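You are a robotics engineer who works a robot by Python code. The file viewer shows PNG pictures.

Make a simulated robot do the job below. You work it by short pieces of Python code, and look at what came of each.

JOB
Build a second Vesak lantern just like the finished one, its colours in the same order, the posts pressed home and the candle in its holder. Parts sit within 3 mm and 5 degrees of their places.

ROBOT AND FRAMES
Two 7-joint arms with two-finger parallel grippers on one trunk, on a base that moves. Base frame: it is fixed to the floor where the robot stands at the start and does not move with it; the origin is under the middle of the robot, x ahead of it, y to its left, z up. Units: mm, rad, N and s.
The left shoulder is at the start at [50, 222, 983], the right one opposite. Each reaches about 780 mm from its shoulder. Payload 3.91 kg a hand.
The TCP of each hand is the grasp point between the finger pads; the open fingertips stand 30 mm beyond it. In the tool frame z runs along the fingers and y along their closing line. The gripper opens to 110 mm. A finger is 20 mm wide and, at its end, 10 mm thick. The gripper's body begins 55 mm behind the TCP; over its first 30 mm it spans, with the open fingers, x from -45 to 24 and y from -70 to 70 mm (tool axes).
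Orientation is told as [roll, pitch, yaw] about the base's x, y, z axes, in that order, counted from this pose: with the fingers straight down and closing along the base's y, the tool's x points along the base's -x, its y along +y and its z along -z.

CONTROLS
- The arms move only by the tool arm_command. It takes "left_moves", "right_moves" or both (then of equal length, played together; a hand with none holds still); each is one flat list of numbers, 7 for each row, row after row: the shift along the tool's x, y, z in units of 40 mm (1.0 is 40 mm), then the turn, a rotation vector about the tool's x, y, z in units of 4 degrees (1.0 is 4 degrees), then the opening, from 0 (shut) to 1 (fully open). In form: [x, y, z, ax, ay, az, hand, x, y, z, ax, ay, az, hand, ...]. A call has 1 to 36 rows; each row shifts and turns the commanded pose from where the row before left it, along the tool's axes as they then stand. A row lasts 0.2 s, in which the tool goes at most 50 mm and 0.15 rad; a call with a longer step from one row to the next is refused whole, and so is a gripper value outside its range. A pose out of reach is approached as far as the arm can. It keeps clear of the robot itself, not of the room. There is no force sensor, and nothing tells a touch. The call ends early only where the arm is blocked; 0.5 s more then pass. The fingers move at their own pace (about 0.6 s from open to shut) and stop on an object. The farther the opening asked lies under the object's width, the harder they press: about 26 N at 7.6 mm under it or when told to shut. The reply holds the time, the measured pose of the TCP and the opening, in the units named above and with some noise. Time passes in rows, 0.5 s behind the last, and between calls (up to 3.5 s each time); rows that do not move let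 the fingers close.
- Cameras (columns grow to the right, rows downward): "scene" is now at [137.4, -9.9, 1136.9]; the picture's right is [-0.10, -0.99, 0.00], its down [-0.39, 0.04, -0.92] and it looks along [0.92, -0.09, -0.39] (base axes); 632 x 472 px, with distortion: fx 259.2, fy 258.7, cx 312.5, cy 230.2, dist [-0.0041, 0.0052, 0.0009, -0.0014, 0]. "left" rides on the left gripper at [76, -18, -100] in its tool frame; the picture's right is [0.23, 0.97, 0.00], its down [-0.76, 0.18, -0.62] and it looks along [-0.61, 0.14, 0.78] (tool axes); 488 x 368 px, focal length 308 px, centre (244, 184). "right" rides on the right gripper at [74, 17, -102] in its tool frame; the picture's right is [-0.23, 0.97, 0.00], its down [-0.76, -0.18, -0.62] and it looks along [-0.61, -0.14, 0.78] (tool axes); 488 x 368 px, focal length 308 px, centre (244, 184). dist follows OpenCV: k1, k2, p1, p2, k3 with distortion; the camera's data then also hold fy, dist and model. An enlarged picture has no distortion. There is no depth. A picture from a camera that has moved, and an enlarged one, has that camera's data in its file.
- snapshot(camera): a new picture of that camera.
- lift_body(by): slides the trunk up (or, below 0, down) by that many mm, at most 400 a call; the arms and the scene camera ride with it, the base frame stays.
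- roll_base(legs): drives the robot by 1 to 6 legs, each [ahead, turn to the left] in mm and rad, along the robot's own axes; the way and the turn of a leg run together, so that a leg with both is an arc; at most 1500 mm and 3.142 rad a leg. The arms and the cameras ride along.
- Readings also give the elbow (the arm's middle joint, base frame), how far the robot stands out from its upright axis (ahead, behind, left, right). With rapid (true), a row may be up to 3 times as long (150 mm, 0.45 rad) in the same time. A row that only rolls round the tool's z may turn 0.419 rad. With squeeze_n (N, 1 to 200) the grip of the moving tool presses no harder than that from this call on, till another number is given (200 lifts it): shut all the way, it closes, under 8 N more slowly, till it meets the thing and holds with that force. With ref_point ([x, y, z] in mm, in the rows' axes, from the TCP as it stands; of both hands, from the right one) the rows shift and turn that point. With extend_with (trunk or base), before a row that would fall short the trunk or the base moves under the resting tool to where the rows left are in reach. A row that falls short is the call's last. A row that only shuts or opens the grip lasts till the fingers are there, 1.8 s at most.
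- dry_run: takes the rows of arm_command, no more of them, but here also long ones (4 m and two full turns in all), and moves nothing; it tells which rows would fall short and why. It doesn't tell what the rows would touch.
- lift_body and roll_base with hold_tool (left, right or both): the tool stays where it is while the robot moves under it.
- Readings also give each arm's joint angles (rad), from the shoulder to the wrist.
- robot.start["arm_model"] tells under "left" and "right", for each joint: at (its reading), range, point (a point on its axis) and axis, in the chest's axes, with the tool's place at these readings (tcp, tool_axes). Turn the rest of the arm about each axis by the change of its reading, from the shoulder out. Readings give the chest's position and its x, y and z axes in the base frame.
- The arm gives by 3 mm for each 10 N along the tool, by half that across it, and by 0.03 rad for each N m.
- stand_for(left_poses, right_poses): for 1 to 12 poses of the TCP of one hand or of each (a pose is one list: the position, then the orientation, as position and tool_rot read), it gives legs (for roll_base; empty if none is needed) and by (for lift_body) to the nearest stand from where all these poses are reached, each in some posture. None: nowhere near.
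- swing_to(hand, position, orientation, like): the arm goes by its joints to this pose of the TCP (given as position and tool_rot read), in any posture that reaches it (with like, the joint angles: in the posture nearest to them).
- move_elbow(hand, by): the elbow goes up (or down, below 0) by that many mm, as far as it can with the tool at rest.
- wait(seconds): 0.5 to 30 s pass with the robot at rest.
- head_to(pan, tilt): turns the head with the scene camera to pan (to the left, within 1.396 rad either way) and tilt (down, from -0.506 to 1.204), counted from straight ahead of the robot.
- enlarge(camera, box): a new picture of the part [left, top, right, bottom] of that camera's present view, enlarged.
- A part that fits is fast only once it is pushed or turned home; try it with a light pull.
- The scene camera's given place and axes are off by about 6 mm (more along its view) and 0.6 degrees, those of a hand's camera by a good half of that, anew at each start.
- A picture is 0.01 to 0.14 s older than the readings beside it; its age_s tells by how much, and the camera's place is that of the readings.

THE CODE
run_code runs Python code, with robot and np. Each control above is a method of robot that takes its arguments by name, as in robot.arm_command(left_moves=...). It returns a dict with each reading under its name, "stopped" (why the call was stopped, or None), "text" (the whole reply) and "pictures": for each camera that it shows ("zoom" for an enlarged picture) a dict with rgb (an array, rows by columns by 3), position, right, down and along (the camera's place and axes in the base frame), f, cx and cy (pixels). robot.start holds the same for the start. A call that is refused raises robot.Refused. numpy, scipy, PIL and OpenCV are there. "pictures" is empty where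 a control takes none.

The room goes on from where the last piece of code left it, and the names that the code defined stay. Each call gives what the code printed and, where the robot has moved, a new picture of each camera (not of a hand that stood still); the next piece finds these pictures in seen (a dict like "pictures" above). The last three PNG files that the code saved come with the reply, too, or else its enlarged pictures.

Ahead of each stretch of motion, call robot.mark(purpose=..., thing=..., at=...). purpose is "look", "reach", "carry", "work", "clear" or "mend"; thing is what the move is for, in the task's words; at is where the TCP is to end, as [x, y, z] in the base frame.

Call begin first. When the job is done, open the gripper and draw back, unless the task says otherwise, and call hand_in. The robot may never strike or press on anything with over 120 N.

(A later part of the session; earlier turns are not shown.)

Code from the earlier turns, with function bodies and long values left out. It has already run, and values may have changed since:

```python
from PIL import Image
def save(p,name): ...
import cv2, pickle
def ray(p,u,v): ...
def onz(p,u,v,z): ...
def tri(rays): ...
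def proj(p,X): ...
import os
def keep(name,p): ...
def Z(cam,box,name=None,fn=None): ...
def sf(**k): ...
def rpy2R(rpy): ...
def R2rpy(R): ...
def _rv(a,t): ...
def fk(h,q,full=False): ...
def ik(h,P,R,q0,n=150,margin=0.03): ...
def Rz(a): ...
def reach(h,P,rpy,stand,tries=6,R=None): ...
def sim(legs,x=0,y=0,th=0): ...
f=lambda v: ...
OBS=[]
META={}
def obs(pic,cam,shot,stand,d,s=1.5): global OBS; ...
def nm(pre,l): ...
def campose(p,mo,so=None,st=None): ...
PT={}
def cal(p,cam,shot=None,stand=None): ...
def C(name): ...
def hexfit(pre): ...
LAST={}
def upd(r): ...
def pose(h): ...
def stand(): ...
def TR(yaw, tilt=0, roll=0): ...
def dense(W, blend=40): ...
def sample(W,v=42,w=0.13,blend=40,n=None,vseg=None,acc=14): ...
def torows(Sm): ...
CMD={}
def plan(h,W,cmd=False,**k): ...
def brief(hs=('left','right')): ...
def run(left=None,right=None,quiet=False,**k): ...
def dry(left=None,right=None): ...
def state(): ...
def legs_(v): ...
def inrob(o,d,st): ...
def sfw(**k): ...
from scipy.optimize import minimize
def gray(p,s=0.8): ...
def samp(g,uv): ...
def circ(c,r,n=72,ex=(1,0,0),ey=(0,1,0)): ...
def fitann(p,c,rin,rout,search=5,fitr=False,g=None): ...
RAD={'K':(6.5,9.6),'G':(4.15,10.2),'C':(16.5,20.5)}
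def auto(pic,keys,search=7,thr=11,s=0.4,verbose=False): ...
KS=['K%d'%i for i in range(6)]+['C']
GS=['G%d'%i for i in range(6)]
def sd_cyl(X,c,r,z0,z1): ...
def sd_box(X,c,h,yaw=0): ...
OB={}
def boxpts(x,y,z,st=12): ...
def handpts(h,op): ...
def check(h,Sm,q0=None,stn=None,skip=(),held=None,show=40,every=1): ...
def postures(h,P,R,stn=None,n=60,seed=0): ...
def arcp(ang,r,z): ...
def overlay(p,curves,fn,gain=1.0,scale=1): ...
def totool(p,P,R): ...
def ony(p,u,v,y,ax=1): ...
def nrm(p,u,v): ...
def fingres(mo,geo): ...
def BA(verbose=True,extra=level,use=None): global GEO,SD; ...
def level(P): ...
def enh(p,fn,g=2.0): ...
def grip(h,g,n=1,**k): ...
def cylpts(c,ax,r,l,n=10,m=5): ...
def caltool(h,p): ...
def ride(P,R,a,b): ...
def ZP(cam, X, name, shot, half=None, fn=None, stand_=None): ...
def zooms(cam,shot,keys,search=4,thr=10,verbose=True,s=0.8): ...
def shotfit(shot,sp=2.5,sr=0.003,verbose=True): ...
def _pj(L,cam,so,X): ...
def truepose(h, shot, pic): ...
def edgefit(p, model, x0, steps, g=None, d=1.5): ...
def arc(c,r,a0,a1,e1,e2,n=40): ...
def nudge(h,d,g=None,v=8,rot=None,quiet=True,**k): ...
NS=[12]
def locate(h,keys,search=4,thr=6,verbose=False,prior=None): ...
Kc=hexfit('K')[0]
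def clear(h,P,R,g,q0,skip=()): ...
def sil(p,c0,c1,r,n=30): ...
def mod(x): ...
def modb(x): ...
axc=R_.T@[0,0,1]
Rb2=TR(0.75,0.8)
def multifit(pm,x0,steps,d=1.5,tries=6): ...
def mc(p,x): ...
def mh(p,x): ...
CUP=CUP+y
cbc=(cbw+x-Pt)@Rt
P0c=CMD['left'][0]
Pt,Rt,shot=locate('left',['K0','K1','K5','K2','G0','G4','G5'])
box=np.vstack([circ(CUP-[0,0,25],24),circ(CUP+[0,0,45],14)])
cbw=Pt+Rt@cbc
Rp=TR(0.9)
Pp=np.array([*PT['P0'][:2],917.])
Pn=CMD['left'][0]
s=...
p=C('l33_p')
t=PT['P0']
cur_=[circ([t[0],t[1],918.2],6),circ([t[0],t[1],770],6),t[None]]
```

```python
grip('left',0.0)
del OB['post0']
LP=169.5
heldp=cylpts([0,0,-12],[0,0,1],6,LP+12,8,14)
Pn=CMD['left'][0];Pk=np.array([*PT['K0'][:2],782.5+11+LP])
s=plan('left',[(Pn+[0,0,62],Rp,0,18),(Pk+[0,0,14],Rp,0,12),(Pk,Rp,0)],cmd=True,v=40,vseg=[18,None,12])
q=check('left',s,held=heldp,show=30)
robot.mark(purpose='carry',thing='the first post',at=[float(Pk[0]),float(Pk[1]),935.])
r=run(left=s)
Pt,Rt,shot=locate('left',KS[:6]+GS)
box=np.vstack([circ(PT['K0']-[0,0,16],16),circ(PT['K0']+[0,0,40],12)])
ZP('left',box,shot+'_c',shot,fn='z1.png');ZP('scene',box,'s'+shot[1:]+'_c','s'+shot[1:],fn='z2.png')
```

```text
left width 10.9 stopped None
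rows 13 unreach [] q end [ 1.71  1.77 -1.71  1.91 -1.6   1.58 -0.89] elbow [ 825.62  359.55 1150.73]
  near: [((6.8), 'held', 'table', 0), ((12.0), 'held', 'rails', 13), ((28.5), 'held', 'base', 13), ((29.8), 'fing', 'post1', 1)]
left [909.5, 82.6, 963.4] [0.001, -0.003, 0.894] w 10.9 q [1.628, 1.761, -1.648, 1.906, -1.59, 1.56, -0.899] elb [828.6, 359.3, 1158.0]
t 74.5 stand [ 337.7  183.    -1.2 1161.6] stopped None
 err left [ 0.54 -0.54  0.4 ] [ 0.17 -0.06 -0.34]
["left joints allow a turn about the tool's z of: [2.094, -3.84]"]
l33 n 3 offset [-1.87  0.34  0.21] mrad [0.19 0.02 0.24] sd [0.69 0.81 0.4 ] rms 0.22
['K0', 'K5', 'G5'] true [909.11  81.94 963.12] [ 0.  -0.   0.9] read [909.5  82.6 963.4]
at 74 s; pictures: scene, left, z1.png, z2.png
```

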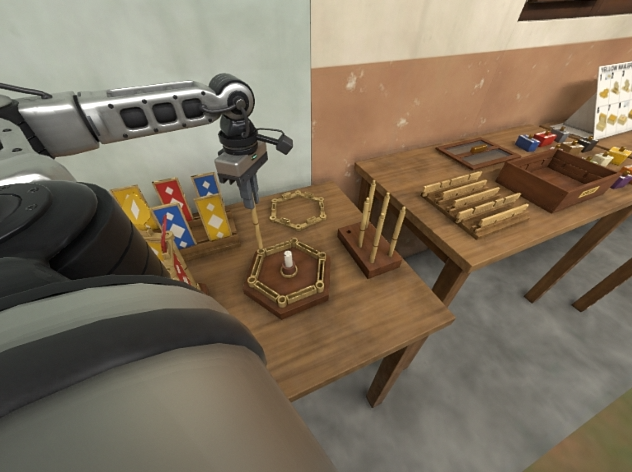

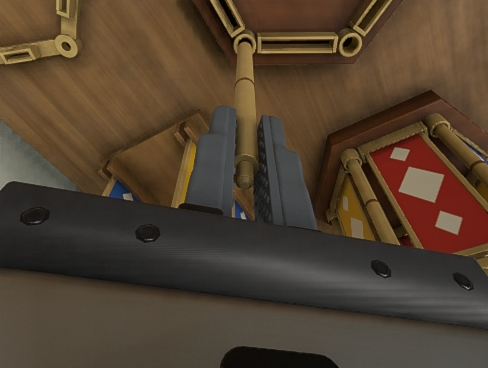

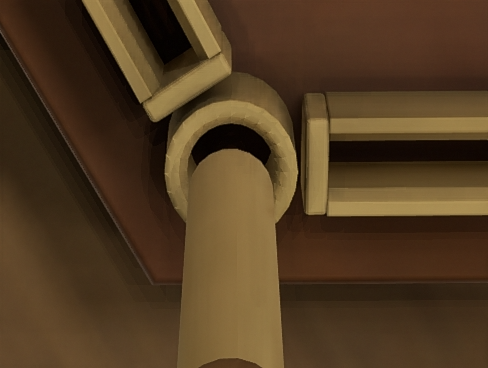

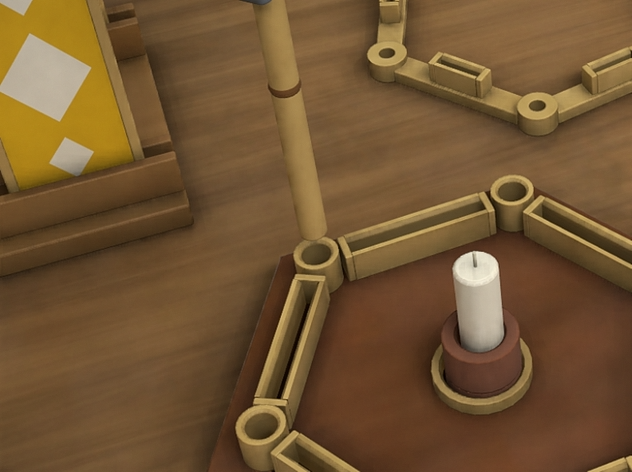

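```python
def align(pic,k,search=2.5,half=False):
    # shift the camera so the named socket lands where it is known to be
    p=C(pic);K=PT[k]
    def m(p,x):
        c=K+[x[0],x[1],0];v=(p['position']-c)*[1,1,0];v/=np.linalg.norm(v);w=np.cross([0,0,1],v)
        return [arc(c,RAD['K'][0],-0.35,np.pi+0.35,w,v,40),arc(c,RAD['K'][1],-0.6,np.pi+0.6,w,v,40)]
    g=gray(p);mmpx=np.linalg.norm(K-p['position'])/p['f'];d=max(.2,mmpx)
    def sc(x):
        c=K+[x[0],x[1],0];v=(p['position']-c)*[1,1,0];v/=np.linalg.norm(v);w=np.cross([0,0,1],v);tot=0
        for r,sg,a in ((RAD['K'][0],1,.35),(RAD['K'][1],-1,.6)):
            e=sg*(samp(g,proj(p,arc(c,r+d,-a,np.pi+a,w,v,50)))-samp(g,proj(p,arc(c,r-d,-a,np.pi+a,w,v,50))));tot+=(np.sign(e)*np.sqrt(np.abs(e))).mean()
        return -tot
    G=[(a,b) for a in np.arange(-search,search+.01,.4) for b in np.arange(-search,search+.01,.4)]
    x=np.array(min(G,key=sc));r=minimize(sc,x,method='Nelder-Mead',options=dict(xatol=.01,fatol=1e-3,initial_simplex=np.vstack([x,x+.2*np.eye(2)])))
    q=dict(p);q['position']=p['position']-[r.x[0],r.x[1],0];return q,r.x,-r.fun
def postfit(k,shot,Pt,Rt,foot0,show=True):
    pl,a,sa=align(shot+'_c',k);ps,b,sb=align('s'+shot[1:]+'_c',k)
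    top=Pt-[a[0],a[1],0]
    def m(p,x):
        c0=foot0+x[:3];ax=(top-c0)/np.linalg.norm(top-c0);L,v,w=sil(p,c0+ax*1.0,c0+ax*25,6);return L+[arc(c0+ax*0.0,RF,0.25,np.pi-0.25,w,v,50)]
    x,sc_=multifit([(pl,m),(ps,m)],[0,0,0],[1.5,1.5,2.5],tries=10)
    f=foot0+x;print('align',a,round(sa,1),b,round(sb,1),'foot-socket',f-PT[k],'score',round(sc_,1),'top-socket',top-PT[k],'in tool',(f-top)@Rt)
    if show:
        outs=[]
        for p in (pl,ps):
            overlay(p,m(p,x)+[circ(PT[k],6.6),circ(PT[k],9.75)],'t.png',gain=1.2,scale=3 if p is ps else 1.5)
            im=np.array(Image.open('t.png'));c=proj(p,PT[k]+[0,0,5])[0]*(3 if p is ps else 1.5);x0=int(np.clip(c[0]-200,0,im.shape[1]-400));y0=int(np.clip(c[1]-200,0,im.shape[0]-400));outs.append(im[y0:y0+400,x0:x0+400])
        os.remove('t.png');Image.fromarray(np.hstack(outs)).save('z1.png')
    return f,top
RF=5.7
f,top=postfit('K0',shot,Pt,Rt,Pt+Rt@[0,0,LP])
```

```text
align [0.08 0.04] 14.3 [0.05 0.21] 13.6 foot-socket [-0.11 -0.5  11.52] score 6.3 top-socket [  0.07  -1.23 180.65] in tool [  0.16   0.38 169.13]
at 74 s; pictures: z1.png
```

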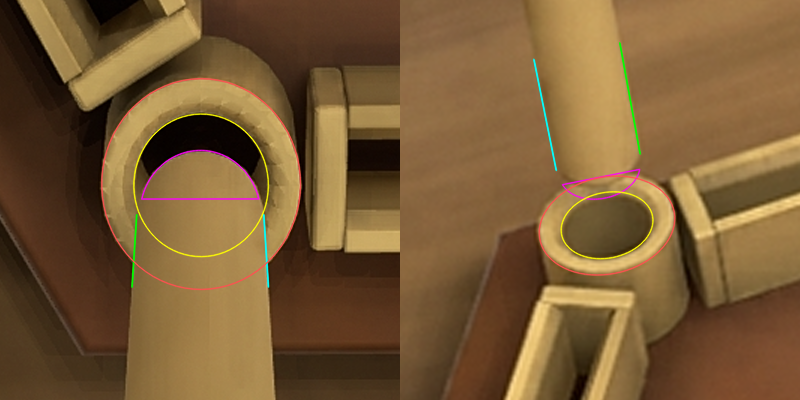

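```python
ps=C('s33_c');c=proj(ps,PT['K0']+[0,0,8])[0].astype(int)
im=ps['rgb'][c[1]-50:c[1]+45,c[0]-55:c[0]+55];Image.fromarray(np.clip(cv2.resize(im,None,fx=8,fy=8,interpolation=cv2.INTER_CUBIC)*1.15,0,255).astype(np.uint8)).save('z1.png');print(c-[55,50],ps['f'],np.linalg.norm(ps['position']-PT['K0']))
```

```text
[258 190] 1547.3 689.9968595771647
at 74 s; pictures: z1.png
```

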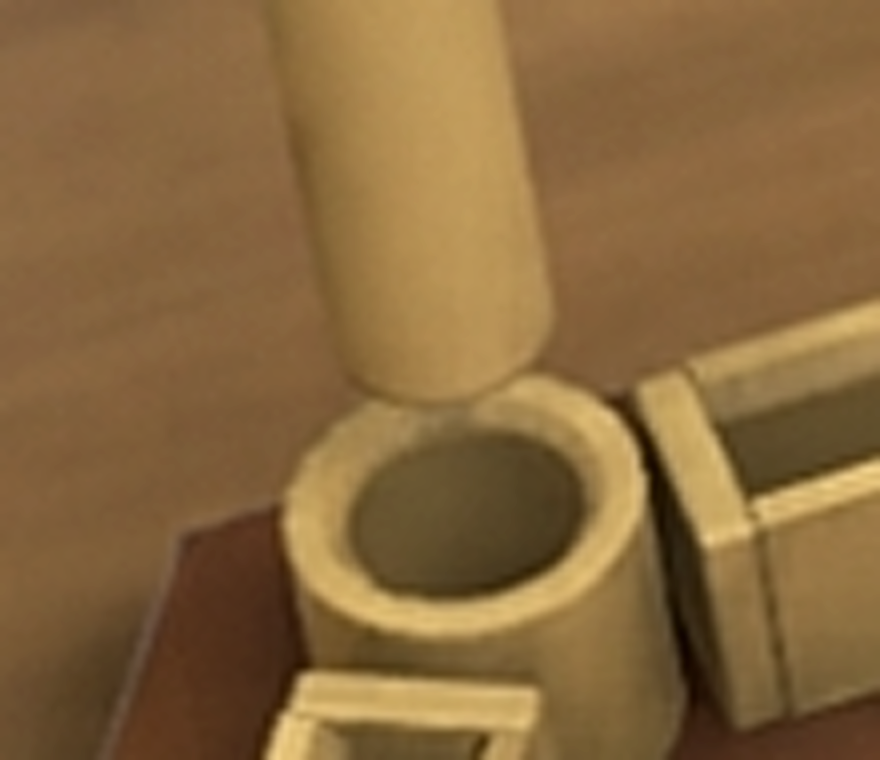

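```python
def fitcirc(p,c,r,sg,search=2.0):
    g=gray(p);d=max(.2,np.linalg.norm(c-p['position'])/p['f'])
    def sc(x):
        cc=c+[x[0],x[1],0];e=sg*(samp(g,proj(p,circ(cc,x[2]+d)))-samp(g,proj(p,circ(cc,x[2]-d))));return -(np.sign(e)*np.sqrt(np.abs(e))).mean()
    G=[(a,b,r) for a in np.arange(-search,search+.01,.4) for b in np.arange(-search,search+.01,.4)]
    x=np.array(min(G,key=sc));r_=minimize(sc,x,method='Nelder-Mead',options=dict(xatol=.005,fatol=1e-3,initial_simplex=np.vstack([x,x+.2*np.eye(3)])));return r_.x
for pic,ks in [('s15_cup',['K2','K4','K5','K1']),('l5_base',['K2','K4']),('l33_K5',['K5']),('s3_ring',['G3','G4']),('l5_ring',['G3']),('l33_G5',['G5'])]:
  for k in ks:
    p=C(pic);a=fitcirc(p,PT[k],RAD[k[0]][0],1);b=fitcirc(p,PT[k],RAD[k[0]][1],-1);v=PT[k]-p['position'];h_=np.linalg.norm(v[:2])
    print(pic,k,'rin %.2f rout %.2f'%(a[2],b[2]),'dz %.2f'%(((a-b)[:2]@v[:2]/h_)*abs(v[2])/h_),'side %.2f'%(np.cross(v[:2]/h_,(a-b)[:2])))
```

```text
s15_cup K2 rin 6.54 rout 9.75 dz -1.05 side 0.04
s15_cup K4 rin 6.54 rout 9.76 dz -1.05 side 0.04
s15_cup K5 rin 6.53 rout 9.73 dz -0.91 side -0.09
s15_cup K1 rin 6.53 rout 9.76 dz -1.02 side 0.03
l5_base K2 rin 6.62 rout 9.79 dz -0.65 side -0.01
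l5_base K4 rin 6.60 rout 9.79 dz -0.84 side 0.03
l33_K5 K5 rin 6.44 rout 9.78 dz -1.05 side -0.00
s3_ring G3 rin 4.31 rout 10.36 dz 0.29 side 0.10
s3_ring G4 rin 4.31 rout 10.33 dz 0.18 side 0.00
l5_ring G3 rin 4.22 rout 10.36 dz 0.47 side 0.11
l33_G5 G5 rin 4.34 rout 10.42 dz 0.21 side -0.03
at 74 s; pictures: none, as the robot has not moved
```

```python
RAD.update(K=(6.52,9.76),G=(4.3,10.37));DZ={'K':-1.0,'G':0.25,'C':0}
def fitann(p,c,rin,rout,search=5,fitr=False,g=None,dz=0):
    g=gray(p) if g is None else g
    c=np.array(c,float);mmpx=np.linalg.norm(c-p['position'])/p['f'];d=max(0.2,1.0*mmpx)
    def sc(x):
        cc=c+[x[0],x[1],0];a,b=(x[2],x[3]) if len(x)>2 else (rin,rout)
        f=lambda r,z:samp(g,proj(p,circ(cc+[0,0,z],r)))
        e1=f(a+d,dz)-f(a-d,dz);e2=f(b-d,0)-f(b+d,0)
        return -(np.sign(e1)*np.sqrt(np.abs(e1))).mean()-(np.sign(e2)*np.sqrt(np.abs(e2))).mean()
    st=.5 if search<=4 else .7
    G=[(x,y) for x in np.arange(-search,search+.01,st) for y in np.arange(-search,search+.01,st)]
    x=np.array(min(G,key=sc))
    if fitr: x=np.r_[x,rin,rout]
    r=minimize(sc,x,method='Nelder-Mead',options=dict(xatol=.01,fatol=1e-3,initial_simplex=np.vstack([x,x+.3*np.eye(len(x))])))
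    return c+[r.x[0],r.x[1],0],-r.fun,r.x[2:]
def auto(pic,keys,search=7,thr=11,s=0.4,verbose=False):
    p=C(pic);g=gray(p);d={};H,W=g.shape
    for k in keys:
        uv=proj(p,PT[k])[0]
        m=RAD[k[0]][1]*p['f']/np.linalg.norm(PT[k]-p['position'])
        if not(m<uv[0]<W-m and m<uv[1]<H-m) or (PT[k]-p['position'])@p['along']<20: continue
        c,sc,_=fitann(p,PT[k],*RAD[k[0]],search=search,g=g,dz=DZ[k[0]])
        if verbose: print(pic,k,c-PT[k],round(sc,1))
        if sc>thr: d[k]=tuple(proj(p,c)[0])
    obs(pic,*META[pic],d,s);return list(d)
import time;t0_=time.time()
for pic,k,s_ in [(o[0],o[1],o[4]) for o in OBS if o[1][0] in 'KG']:
    if pic=='l33_K0': continue
    auto(pic,[k],search=2.5,thr=5,s=s_)
OBS=[o for o in OBS if o[0]!='l33_K0' and not o[1].startswith('cup')]
pts=BA(1,extra=level);print([hexfit(p) for p in 'KGH'],PT['C'],PT['P1'],time.time()-t0_)
Kc=hexfit('K')[0];Gc=hexfit('G')[0];Hc=hexfit('H')[0]
def align(pic,k,search=2.5):
    p=C(pic);K=PT[k];g=gray(p);d=max(.2,np.linalg.norm(K-p['position'])/p['f'])
    def sc(x):
        c=K+[x[0],x[1],0];v=(p['position']-c)*[1,1,0];v/=np.linalg.norm(v);w=np.cross([0,0,1],v);tot=0
        for r,sg,a,z in ((RAD['K'][0],1,.35,-1.0),(RAD['K'][1],-1,.6,0)):
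            cc=c+[0,0,z];e=sg*(samp(g,proj(p,arc(cc,r+d,-a,np.pi+a,w,v,50)))-samp(g,proj(p,arc(cc,r-d,-a,np.pi+a,w,v,50))));tot+=(np.sign(e)*np.sqrt(np.abs(e))).mean()
        return -tot
    G=[(a,b) for a in np.arange(-search,search+.01,.4) for b in np.arange(-search,search+.01,.4)]
    x=np.array(min(G,key=sc));r=minimize(sc,x,method='Nelder-Mead',options=dict(xatol=.01,fatol=1e-3,initial_simplex=np.vstack([x,x+.2*np.eye(2)])))
    q=dict(p);q['position']=p['position']-[r.x[0],r.x[1],0];return q,r.x,-r.fun
Pt,Rt=truepose('left',shot,shot+'_c')
pl,a,_=align('l33_c','K0');ps,b,_=align('s33_c','K0')
X,e=tri([ray(pl,232.5,193),ray(ps,313.6,229.5)]);print(X-PT['K0'],e,(X-Pt+[a[0],a[1],0])@Rt)
```

```text
cost 35.8 finger rms 0.48 [ 9.81  0.81 29.69]
scene [3.03 1.31 0.33] [ 0.3  -0.22 -0.15] sd [0.61 0.67 0.87] [0.05 0.06 0.06]
left [-0.61  6.29 -1.8 ] [-0.1   0.07 -0.04] sd [0.21 0.49 0.64] [0.06 0.07 0.05]
right [-0.69  2.04  4.01] [-0.43  0.11  0.06] sd [0.38 0.57 0.64] [0.13 0.12 0.08]
{0: array([-0.02,  0.04, -0.13]), 2: array([ 0.21, -0.03, -0.05]), 1: array([0.1 , 0.01, 0.13]), 3: array([ 0.08,  0.06, -0.14])}
[(array([834.33,  30.27, 783.43]), np.float64(92.06654750059386), np.float64(34.87406055255458)), (array([1090.91,  -73.78,  751.39]), np.float64(92.07693587027909), np.float64(42.8859811810489)), (array([803.71, 326.56, 947.31]), np.float64(92.08354573204203), np.float64(63.30675216836654))] [834.36  30.28 772.05] [ 909.78 -224.66  929.89] 57.53354072570801
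[-0.68 -0.99 14.81] [np.float64(0.02565766018244534), np.float64(0.02565766018235948)] [  0.97   0.43 165.18]
at 74 s; pictures: none, as the robot has not moved
```

```python
def postfit(k,shot,Pt,Rt,foot0,show=True,dz=0.8):
    pl,a,sa=align(shot+'_c',k);ps,b,sb=align('s'+shot[1:]+'_c',k)
    top=Pt-[a[0],a[1],0]
    def m(p,x):
        c0=foot0+x[:3];ax=(top-c0)/np.linalg.norm(top-c0);L,v,w=sil(p,c0+ax*1.0,c0+ax*25,6);return L+[arc(c0,RF,0.25,np.pi-0.25,w,v,50)]
    x,sc_=multifit([(pl,m),(ps,m)],[0,0,0],[1.2,1.2,dz],tries=10)
    f=foot0+x;print('align',a,round(sa,1),b,round(sb,1),'foot-socket',f-PT[k],'score',round(sc_,1),'top-socket',top-PT[k],'in tool',(f-top)@Rt)
    if show:
        outs=[]
        for p in (pl,ps):
            S_=4 if p is ps else 1.5
            overlay(p,m(p,x)+[circ(PT[k],9.76)],'t.png',gain=1.2,scale=S_)
            im=np.array(Image.open('t.png'));c=proj(p,PT[k]+[0,0,6])[0]*S_;x0=int(np.clip(c[0]-200,0,im.shape[1]-400));y0=int(np.clip(c[1]-200,0,im.shape[0]-400));outs.append(im[y0:y0+400,x0:x0+400])
        os.remove('t.png');Image.fromarray(np.hstack(outs)).save('z1.png')
    return f,top
RF=6.0
f,top=postfit('K0','l33',Pt,Rt,X)
def shoulder(show=False):
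    p=caltool('left',ZP('left',(np.vstack([circ([0,0,-14],9),circ([0,0,25],9)])@pose('left')[1].T+pose('left')[0]),'tmp','tmp'))
    def m(p,x):
        c=np.array([x[0],x[1],x[2]]);L,v,w=sil(p,c+[0,0,-8],c+[0,0,-2],3.6,12);return L+[arc(c,6,0.4,np.pi-0.4,w,v,30),arc(c+[0,0,-8.6],3.6,np.pi+.2,2*np.pi-.2,w,v,20)]
    x,sc_=multifit([(p,m)],[0,0,0],[1,.5,1.5],tries=10)
    if show: overlay(p,m(p,x),'z2.png',gain=1.3,scale=1.5)
    return x,sc_
print(shoulder(True))
```

```text
align [ 0.11 -0.  ] 14.2 [-0.08  0.24] 14.2 foot-socket [-0.13 -0.56 12.93] score 6.4 top-socket [  0.21  -1.15 179.99] in tool [  0.29   0.27 167.06]
(array([ 0.41, -0.23, -2.99]), np.float64(4.538686879389257))
at 74 s; pictures: z1.png, z2.png
```

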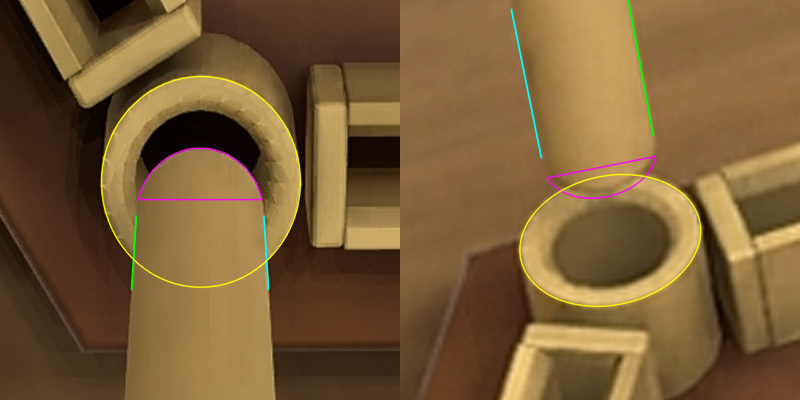

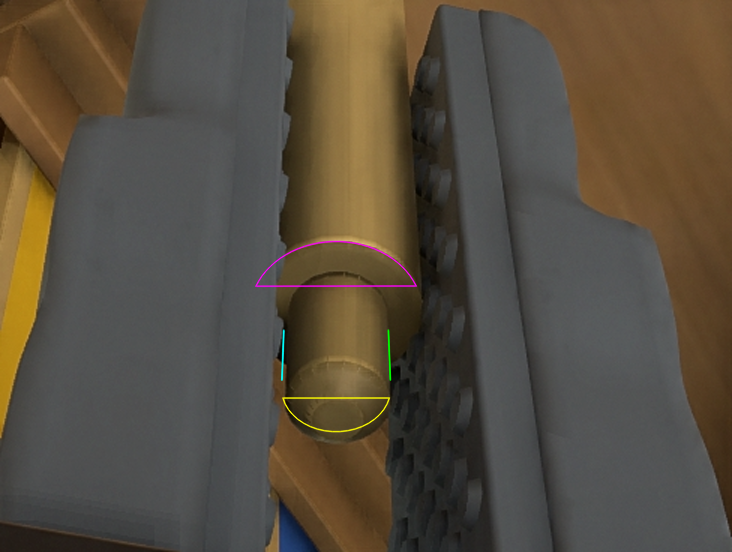

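```python
def band(p,xy,z0,rng=8):
    g=gray(p,0.6);zs=np.arange(z0-rng,z0+rng,0.05);v=(p['position']-[xy[0],xy[1],0])*[1,1,0];v/=np.linalg.norm(v);w=np.cross([0,0,1],v)
    pr=np.array([samp(g,proj(p,arc([xy[0],xy[1],z],6.1,0.7,np.pi-0.7,w,v,15))).mean() for z in zs])
    d=np.median(pr)-pr;d=np.clip(d-0.4*d.max(),0,None);return float((zs*d).sum()/d.sum()),float(np.median(pr)-pr.min())
ps,_,_=align('s33_c','K0');zb,dd=band(ps,(f+top)[:2]/2,f[2]+85,12);print('band above foot',zb-f[2],dd)
BAND=zb-f[2]
for pic in ['s11_post']:
    for i in (2,4,5): print(band(C(pic),PT['P%d'%i],835,12))
P0c=CMD['left'][0];d=PT['K0']-(0.7*f+0.3*top);h_=f[2]-PT['K0'][2]
robot.mark(purpose='work',thing='the first post, pressed home',at=[float(x) for x in P0c-[0,0,h_+17]])
run(left=plan('left',[(P0c+[d[0],d[1],-h_+4],Rp,0,3),(P0c+[d[0],d[1],-h_-17-3],Rp,0)],cmd=True,v=8))
def seat(k,show=True):
    NS[0]+=1;n='s%d'%NS[0];ZP('scene',np.vstack([circ(PT[k]-[0,0,16],16),circ(PT[k]+[0,0,95],12)]),n+'_c',n,fn='z2.png' if show else None)
    ps,b,sb=align(n+'_c',k)
    def m(p,x):
        v=(p['position']-PT[k])*[1,1,0];v/=np.linalg.norm(v);w=np.cross([0,0,1],v)
        return sil(p,PT[k]+[0,0,25]+w*x[0],PT[k]+[0,0,90]+w*x[1],6)[0]
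    x,_=multifit([(ps,m)],[0,0],[.7,1],tries=3)
    zb,dd=band(ps,PT[k],PT[k][2]-17+BAND+4,12);print(k,'depth in socket %.2f'%(PT[k][2]-(zb-BAND)),'contrast',round(dd),'side',x,'align',b,round(sb,1));return PT[k][2]-(zb-BAND)
seat('K0');print(shoulder())
```

```text
band above foot 84.21514252011275 61.27791887080159
(834.9429747226809, 57.6693479304306)
(834.9550084762614, 57.71340508031966)
(834.6693455944348, 57.26532601349402)
left [909.8, 82.1, 933.3] [0.001, -0.003, 0.894] w 10.8 q [1.574, 1.756, -1.702, 1.897, -1.614, 1.454, -0.901] elb [827.3, 358.3, 1157.2]
t 75.7 stand [ 337.2  184.2   -1.2 1160.5] stopped None
 err left [ 0.81 -1.77  3.23] [ 0.17 -0.06 -0.34]
["left joints allow a turn about the tool's z of: [2.094, -3.84]"]
K0 depth in socket 15.85 contrast 60 side [-0.51 -0.55] align [-0.19  0.07] 10.2
(array([ 2.46, -0.82, -6.2 ]), np.float64(4.915709958055821))
at 76 s; pictures: scene, left, z2.png
```

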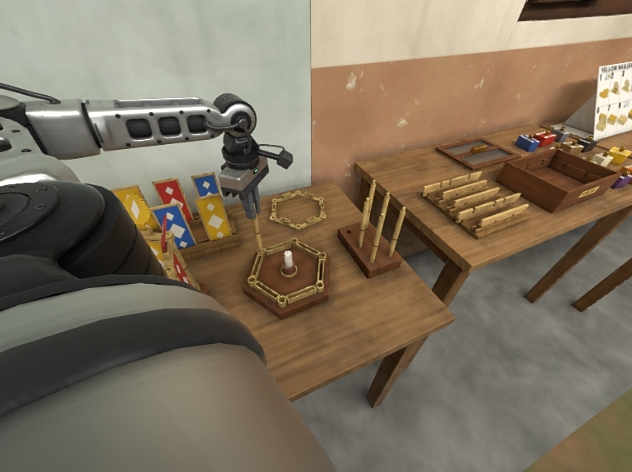

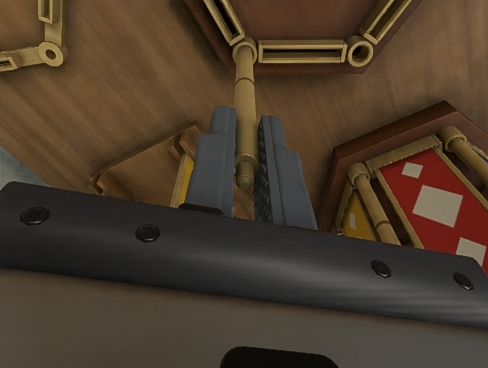

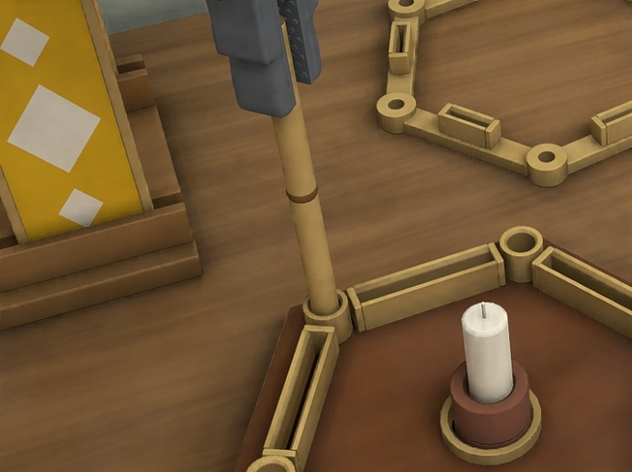

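```python
for pic,ks in [('s1_fin',['H3','H4','H5','H2']),('s3_fin',['H3','H4']),('s3_fp2',['H1','H0'])]:
    for k in ks:
        zb,dd=band(C(pic),PT[k],851,10);print(pic,k,round(zb,2),round(dd))
for pic in ['s1_base','s3_post','s6_post']:
    print(pic,[np.round(band(C(pic),PT['P%d'%i],835,10),2) for i in (4,5)])
print('new',783.43-15.85+BAND)
P,R=pose('left')
ZP('left',np.vstack([circ(PT['H2']-[0,0,180],14),circ(PT['H2']-[0,0,80],14)]),'l35_h','l35',fn='z1.png');ZP('left',np.vstack([circ(PT['K0']-[0,0,17],14),circ(PT['K0']+[0,0,85],14)]),'l35_k','l35',fn='z2.png')
zooms('left','l35',['K5','G5','K4'],search=3,thr=6);shotfit('l35')
print(band(C('l35_h'),PT['H2'],851,10),band(C('l35_k'),PT['K0'],851,10))
```

```text
s1_fin H3 849.93 60
s1_fin H4 850.23 55
s1_fin H5 850.37 48
s1_fin H2 850.49 33
s3_fin H3 850.03 41
s3_fin H4 850.77 37
s3_fp2 H1 849.97 43
s3_fp2 H0 850.18 39
s1_base [array([834.73,  62.02]), array([834.63,  67.12])]
s3_post [array([835.18,  52.19]), array([834.88,  49.  ])]
s6_post [array([834.86,  55.81]), array([834.72,  55.52])]
new 851.7951425201127
l35_K5 K5 [-0.32 -0.66  0.  ] 14.0
l35_G5 G5 [-0.26 -0.5   0.  ] 13.4
l35 n 2 offset [0.29 0.55 0.02] mrad [ 0.23  0.09 -0.58] sd [0.87 0.83 0.4 ] rms 0.02
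(850.8517050436383, 36.701941277364355) (851.4042339936524, 46.53993867485974)
at 76 s; pictures: z1.png, z2.png
```

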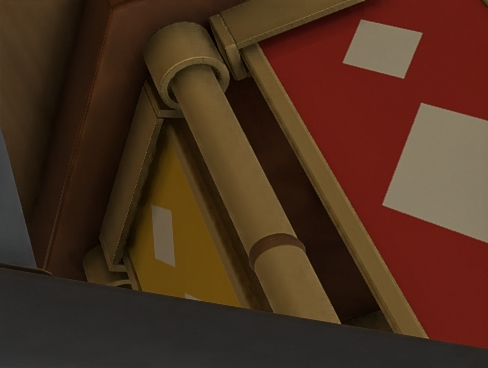

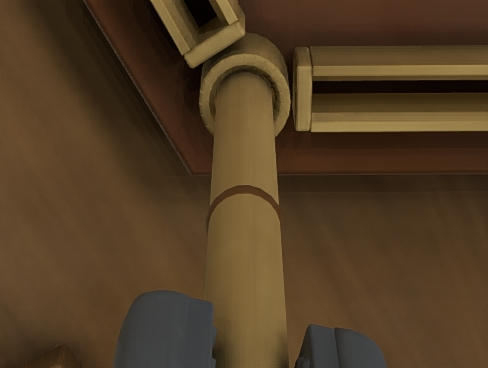

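```python
nudge('left',[0,0.5,-4],v=3,quiet=False)
seat('K0',False);print(shoulder())
```

```text
left [909.6, 82.0, 933.3] [-0.001, -0.003, 0.894] w 10.9 q [1.571, 1.754, -1.7, 1.897, -1.616, 1.45, -0.899] elb [828.6, 354.2, 1157.9]
t 76.4 stand [ 335.2  184.8   -1.2 1161.1] stopped None
 err left [ 0.61 -2.37  7.23] [ 0.1  -0.15 -0.34]
["left joints allow a turn about the tool's z of: [2.094, -3.84]"]
K0 depth in socket 16.59 contrast 61 side [-0.29 -0.19] align [-0.42  0.11] 10.1
(array([ 1.71, -0.61, -5.09]), np.float64(4.582315258837939))
at 76 s; pictures: scene, 327_zoom.png, 329_zoom.png
```

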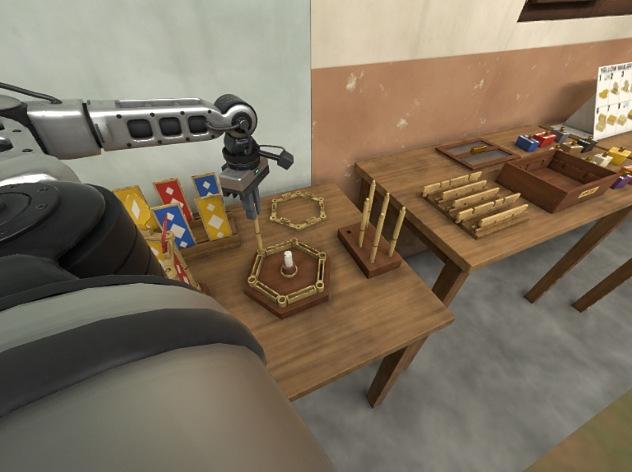

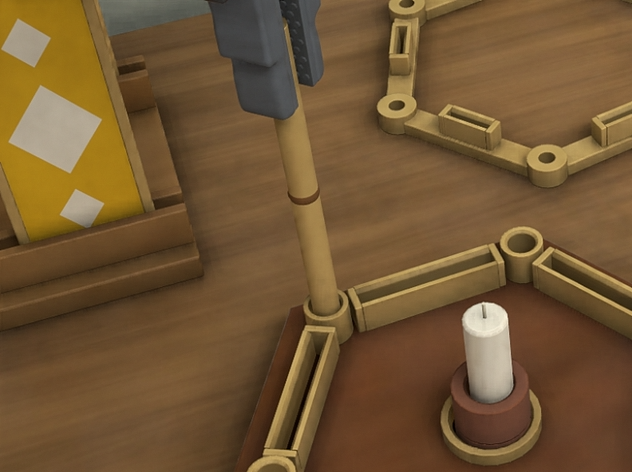

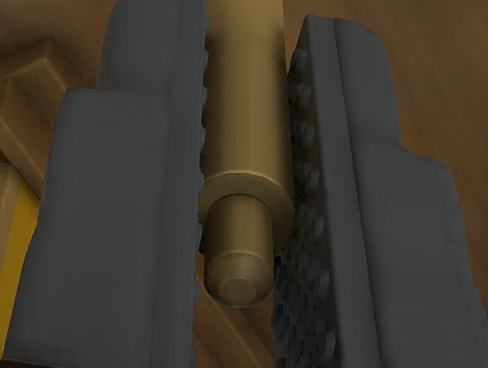

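```python
robot.mark(purpose='work',thing='the first post, tried with a light pull',at=[909.6,82.5,940.])
nudge('left',[0,0,6.6],v=6)
a0=seat('K0',False)
r=upd(robot.arm_command(left_moves=[0,0,0,0,0,0,0]*2,squeeze_n=2));print(LAST['left_width'])
nudge('left',[0,0,7],v=4,quiet=False)
a1=seat('K0');print(shoulder())
```

```text
K0 depth in socket 16.46 contrast 62 side [-0.39 -0.43] align [-0.39 -0.01] 10.3
11.6
left [909.7, 83.0, 939.7] [0.001, -0.002, 0.902] w 11.9 q [1.574, 1.761, -1.679, 1.901, -1.607, 1.473, -0.895] elb [824.3, 358.9, 1159.2]
t 78.5 stand [ 337.2  183.1   -1.2 1159.7] stopped None
 err left [ 0.71 -1.37  0.03] [ 0.13 -0.03  0.11]
["left joints allow a turn about the tool's z of: [2.094, -3.84]"]
K0 depth in socket 16.47 contrast 59 side [-0.2 -0.3] align [0.24 0.82] 10.1
(array([ 1.6 , -0.43,  1.11]), np.float64(4.440884576076537))
at 78 s; pictures: scene, left, z2.png
```

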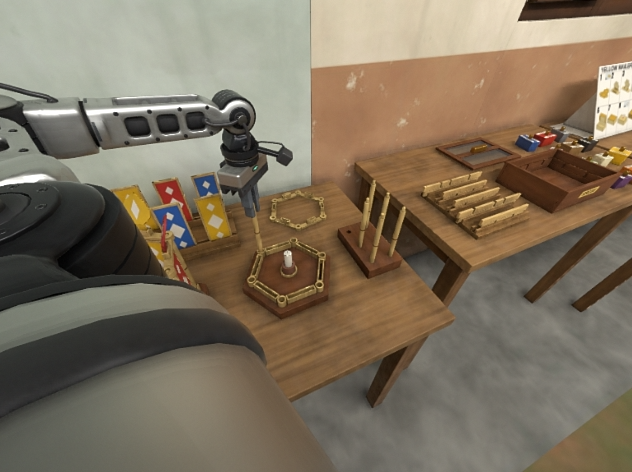

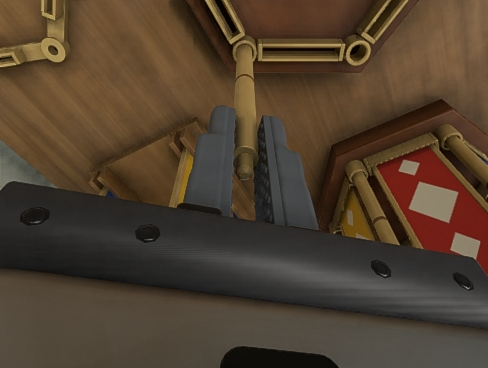

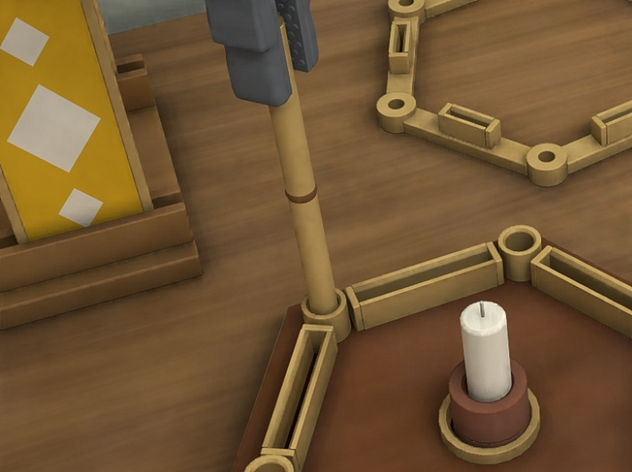

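```python
def postob(k): OB['in'+k]=lambda X,c=PT[k].copy():sd_cyl(X,c,6.5,765,948)
def reachpost(i,kprev):
    robot.mark(purpose='clear',thing='the seated post',at=[float(x) for x in CMD['left'][0]*[1,1,0]+[0,0,990]])
    grip('left',0.28,squeeze_n=200);postob(kprev)
    Pn=CMD['left'][0];Pp=np.array([*PT['P%d'%i][:2],916.5])+OFF
    s=plan('left',[(Pn*[1,1,0]+[0,0,1010],Rp,0.28,22),(Pp*[1,1,0]+[0,0,1000],Rp,0.3,25),(Pp,Rp,0.28)],cmd=True,v=44,vseg=[28,None,28])
    check('left',s,show=25)
    robot.mark(purpose='reach',thing='the next post',at=[float(x) for x in Pp])
    run(left=s)
    x,sc_=shoulder(True);print('shoulder in tool',x,sc_);return x
def basecheck(keys=None):
    NS[0]+=1;n='s%d'%NS[0];ZP('scene',circ(Kc,105),n+'_b',n);p=C(n+'_b');D=[]
    ZP('scene',circ(Gc,105),n+'_g',n);pg=C(n+'_g')
    for k in KS[:6]:
        if 'in'+k in OB: q,b,sb=align(n+'_b',k)
        else: c,sb,_=fitann(p,PT[k],*RAD['K'],search=3,dz=-1);b=(c-PT[k])[:2]
        D.append(np.r_[b,sb])
    print('base',np.array(D).T.round(2).tolist())
    if 'ring' in OB: print('ring ref',np.array([(fitann(pg,PT[k],*RAD['G'],search=2,dz=.25)[0]-PT[k])[:2] for k in GS]).T.round(2).tolist())
OFF=np.array([0,0.8,0.])
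x=reachpost(2,'K0');basecheck();seat('K0',False)
```

```text
left width 30.8 stopped None
rows 13 unreach [] q end [ 1.48  0.92 -1.61  1.34 -1.6   1.45 -0.62] elbow [ 842.38  115.56 1141.02]
  near: [((7.3), 'fing', 'inK0', 0), ((8.9), 'fing', 'post2', 13), ((24.7), 'fing', 'post4', 12)]
left [846.3, -169.7, 917.3] [0.003, -0.003, 0.899] w 31.7 q [1.515, 0.915, -1.67, 1.337, -1.571, 1.428, -0.618] elb [843.4, 114.7, 1150.8]
t 82.0 stand [ 337.5  182.8   -1.2 1163.6] stopped None
 err left [-0.28  1.34  0.8 ] [ 0.24  0.03 -0.06]
["left joints allow a turn about the tool's z of: [2.269, -3.491]"]
shoulder in tool [ 0.66 -0.05 -0.42] 4.629534778605789
base [[0.32, 0.69, 0.77, 0.77, 0.78, 0.72], [0.74, 0.83, 0.83, 0.81, 0.75, 0.78], [9.99, 13.79, 14.31, 14.51, 14.55, 13.8]]
ring ref [[0.04, 0.05, 0.02, -0.0, 0.01, -0.01], [0.28, 0.21, 0.19, 0.26, 0.27, 0.27]]
K0 depth in socket 16.56 contrast 62 side [-0.   -0.29] align [0.3  0.76] 10.3
at 82 s; pictures: scene, left, z2.png
```

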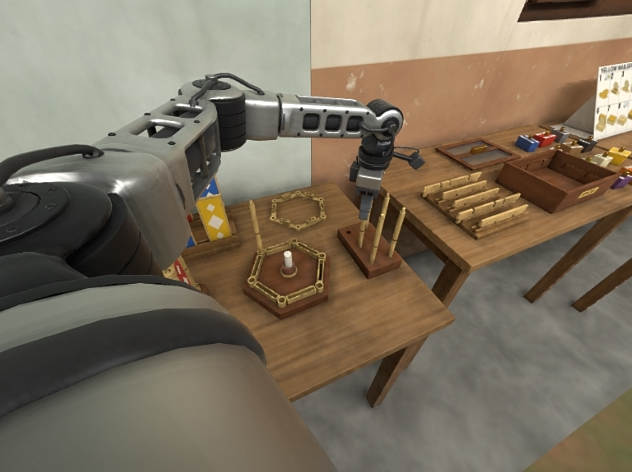

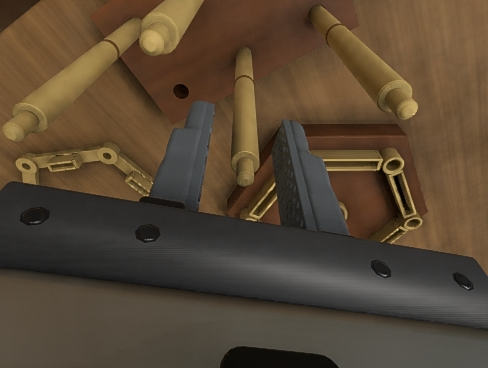

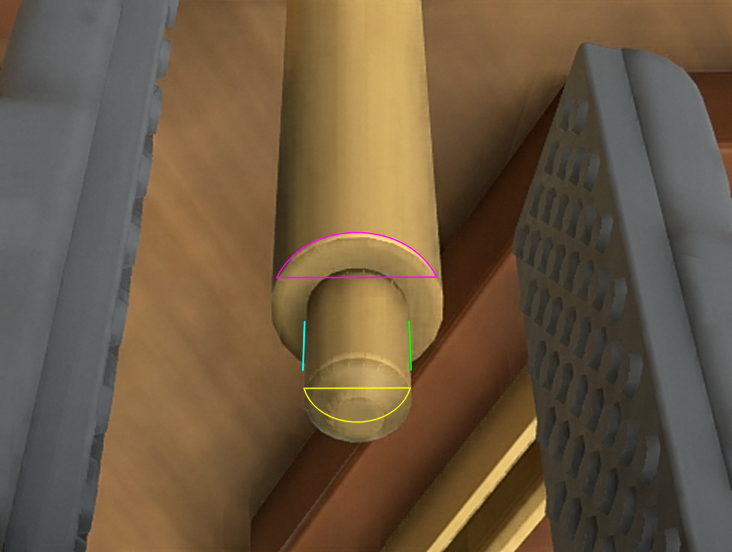

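```python
def shiftbase(d,rot=0):
    global Kc
    for k in KS: PT[k]=Kc+Rz(rot)@(PT[k]-Kc)+[d[0],d[1],0] if k!='C' else PT[k]+[d[0],d[1],0]
    Kc=hexfit('K')[0]
shiftbase([0.73,0.56])
LP=167.0
def carrypost(i,k,via=[]):
    grip('left',0.0);del OB['post%d'%i]
    Pn=CMD['left'][0];Pk=np.array([*PT[k][:2],PT[k][2]+11+LP])+OFF
    W=[(Pn+[0,0,60],Rp,0,15)]+[(np.array([*v,976.]),Rp,0,60) for v in via]+[(Pk+[0,0,14],Rp,0,14),(Pk,Rp,0)]
    s=plan('left',W,cmd=True,v=42,vseg=[20]+[None]*(len(via)+1)+[12])
    check('left',s,held=heldp,show=25)
    robot.mark(purpose='carry',thing='the post',at=[float(Pk[0]),float(Pk[1]),934.])
    run(left=s)
    return measpost(k)
def measpost(k):
    NS[0]+=1;shot='l%d'%NS[0]
    box=np.vstack([circ(PT[k]-[0,0,16],16),circ(PT[k]+[0,0,40],12)])
    ZP('left',box,shot+'_c',shot);ZP('scene',box,'s'+shot[1:]+'_c','s'+shot[1:])
    Pt,Rt=truepose('left',shot,shot+'_c')
    return postfit(k,shot,Pt,Rt,Pt+Rt@[0.3,0.3,LP],dz=1.2)
f,top=carrypost(2,'K5',via=[(790,30)])
```

```text
left width 10.9 stopped None
rows 14 unreach [] q end [ 1.64  1.98 -1.67  2.28 -1.61  1.56 -0.73] elbow [ 789.68  409.62 1155.13]
  near: [((6.3), 'held', 'table', 0), ((10.4), 'held', 'rails', 14), ((12.5), 'body', 'fin', 14), ((21.7), 'held', 'holder', 9), ((22.2), 'held', 'candle', 9)]
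left [827.2, 124.1, 963.2] [-0.001, 0.001, 0.897] w 10.8 q [1.644, 1.972, -1.665, 2.278, -1.607, 1.569, -0.735] elb [787.8, 408.1, 1155.8]
t 85.7 stand [ 337.6  182.7   -1.2 1163.8] stopped None
 err left [-0.02  0.71  1.79] [-0.08 -0.01 -0.17]
["left joints allow a turn about the tool's z of: [2.269, -3.665]"]
align [-0.56  0.1 ] 13.9 [-0.13  0.17] 13.8 foot-socket [ 0.76 -0.38 13.49] score 7.3 top-socket [  1.78   0.64 178.9 ] in tool [  1.11  -0.27 165.41]
at 86 s; pictures: scene, left, z1.png
```

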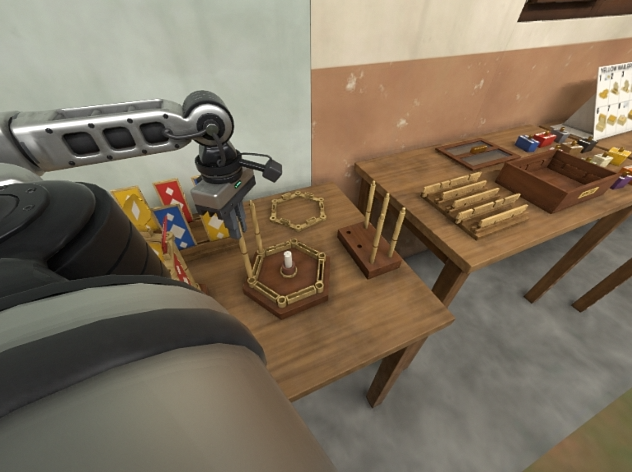

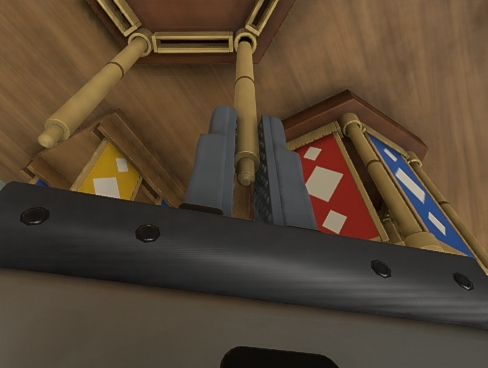

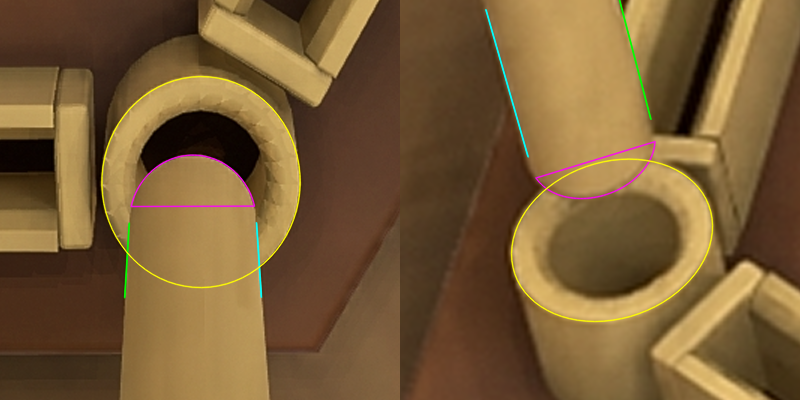

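```python
def presspost(k,f,top):
    P0c=CMD['left'][0];d=PT[k]-(0.8*f+0.2*top);h_=(top[2]-LP)-PT[k][2]
    robot.mark(purpose='work',thing='the post, pressed home',at=[float(x) for x in P0c-[0,0,h_+17]])
    run(left=plan('left',[(P0c+[d[0],d[1],-h_+4],Rp,0,3),(P0c+[d[0],d[1],-h_-17-7],Rp,0)],cmd=True,v=8))
    a0=seat(k,False)
    if a0<15.3: print('NOT HOME');return False
    return pulltest(k)
def pulltest(k,back=6.6):
    robot.mark(purpose='work',thing='the post, tried with a light pull',at=[float(x) for x in CMD['left'][0]+[0,0,11]])
    nudge('left',[0,0,back],v=6);z0=LAST['left_position'][2]
    r=upd(robot.arm_command(left_moves=[0,0,0,0,0,0,0]*2,squeeze_n=1))
    nudge('left',[0,0,5],v=4);print('hand rose',round(LAST['left_position'][2]-z0,1),'w',LAST['left_width'])
    a1=seat(k);return a1>15.3
ok=presspost('K5',f,top);print(ok)
```

```text
left [825.9, 123.1, 932.6] [-0.001, -0.003, 0.899] w 10.9 q [1.62, 1.96, -1.766, 2.267, -1.681, 1.47, -0.728] elb [790.5, 405.9, 1155.9]
t 87.1 stand [ 336.5  184.4   -1.2 1163.7] stopped None
 err left [-0.36 -0.47  7.09] [ 0.1  -0.15 -0.06]
["left joints allow a turn about the tool's z of: [2.269, -3.665]"]
K5 depth in socket 16.56 contrast 59 side [0.08 0.31] align [-0.73 -0.37] 9.2
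hand rose 4.6 w 11.7
K5 depth in socket 16.34 contrast 58 side [ 0.27 -0.15] align [-0.54  0.03] 9.0
True
at 90 s; pictures: scene, left, z2.png
```

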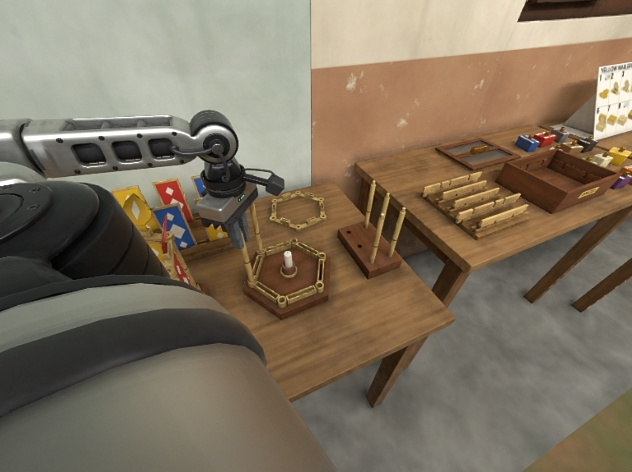

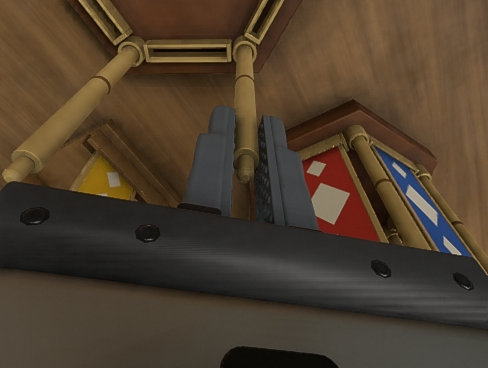

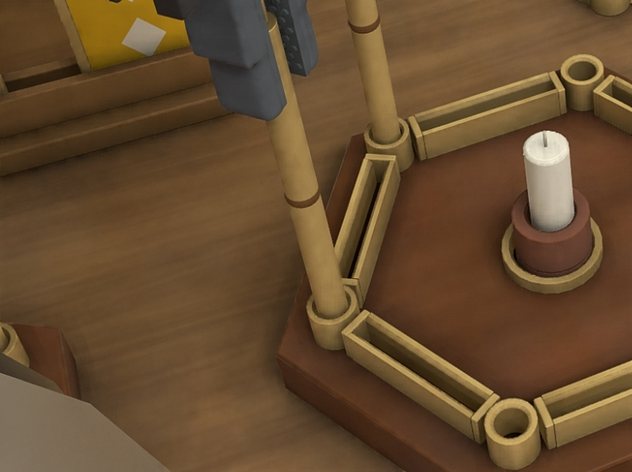

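```python
OFF=np.array([0,0.3,0.])
x=reachpost(1,'K5');basecheck()
if abs(x[1])<2 and abs(x[0])<4: f,top=carrypost(1,'K1')
```

```text
left width 30.5 stopped None
rows 16 unreach [] q end [ 1.48  0.64 -1.6   0.7  -1.55  1.46 -0.98] elbow [ 803.16   42.05 1138.36]
  near: [((7.5), 'fing', 'inK5', 0), ((8.7), 'fing', 'post1', 16), ((12.3), 'body', 'fin', 0), ((24.8), 'fing', 'post3', 15)]
left [910.2, -223.9, 916.7] [0.003, -0.005, 0.902] w 30.5 q [1.473, 0.632, -1.593, 0.682, -1.559, 1.463, -0.986] elb [800.6, 41.0, 1138.7]
t 93.9 stand [ 337.1  183.7   -1.2 1163.9] stopped None
 err left [0.42 0.46 0.2 ] [ 0.33 -0.04  0.12]
["left joints allow a turn about the tool's z of: [1.92, -4.014]"]
shoulder in tool [-1.64  1.64  2.39] 4.5807884408234285
base [[-0.69, -0.15, -0.06, -0.09, -0.22, -0.67], [0.01, 0.16, 0.06, -0.03, -0.07, -0.0], [9.87, 14.06, 14.33, 14.55, 14.61, 8.95]]
ring ref [[-0.09, -0.17, -0.15, -0.12, -0.08, -0.12], [0.16, 0.13, 0.07, 0.18, 0.14, 0.14]]
left width 10.9 stopped None
rows 11 unreach [] q end [ 1.57  1.46 -1.61  1.68 -1.58  1.53 -0.82] elbow [ 855.26  273.52 1162.95]
  near: [((6.3), 'held', 'table', 0), ((10.4), 'held', 'rails', 11)]
left [918.7, -6.2, 960.8] [0.003, -0.005, 0.902] w 10.9 q [1.527, 1.459, -1.562, 1.674, -1.58, 1.541, -0.824] elb [858.7, 270.9, 1162.3]
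t 97.1 stand [ 337.2  183.7   -1.2 1163.9] stopped None
 err left [ 0.28  1.76 -0.63] [ 0.33 -0.04  0.12]
["left joints allow a turn about the tool's z of: [2.094, -3.84]"]
align [-0.46  0.37] 14.3 [-0.11  0.33] 13.7 foot-socket [ 0.31  0.96 12.77] score 6.6 top-socket [  1.97   1.7  177.65] in tool [  2.07   0.29 164.88]
at 97 s; pictures: scene, left, z2.png, z1.png
```

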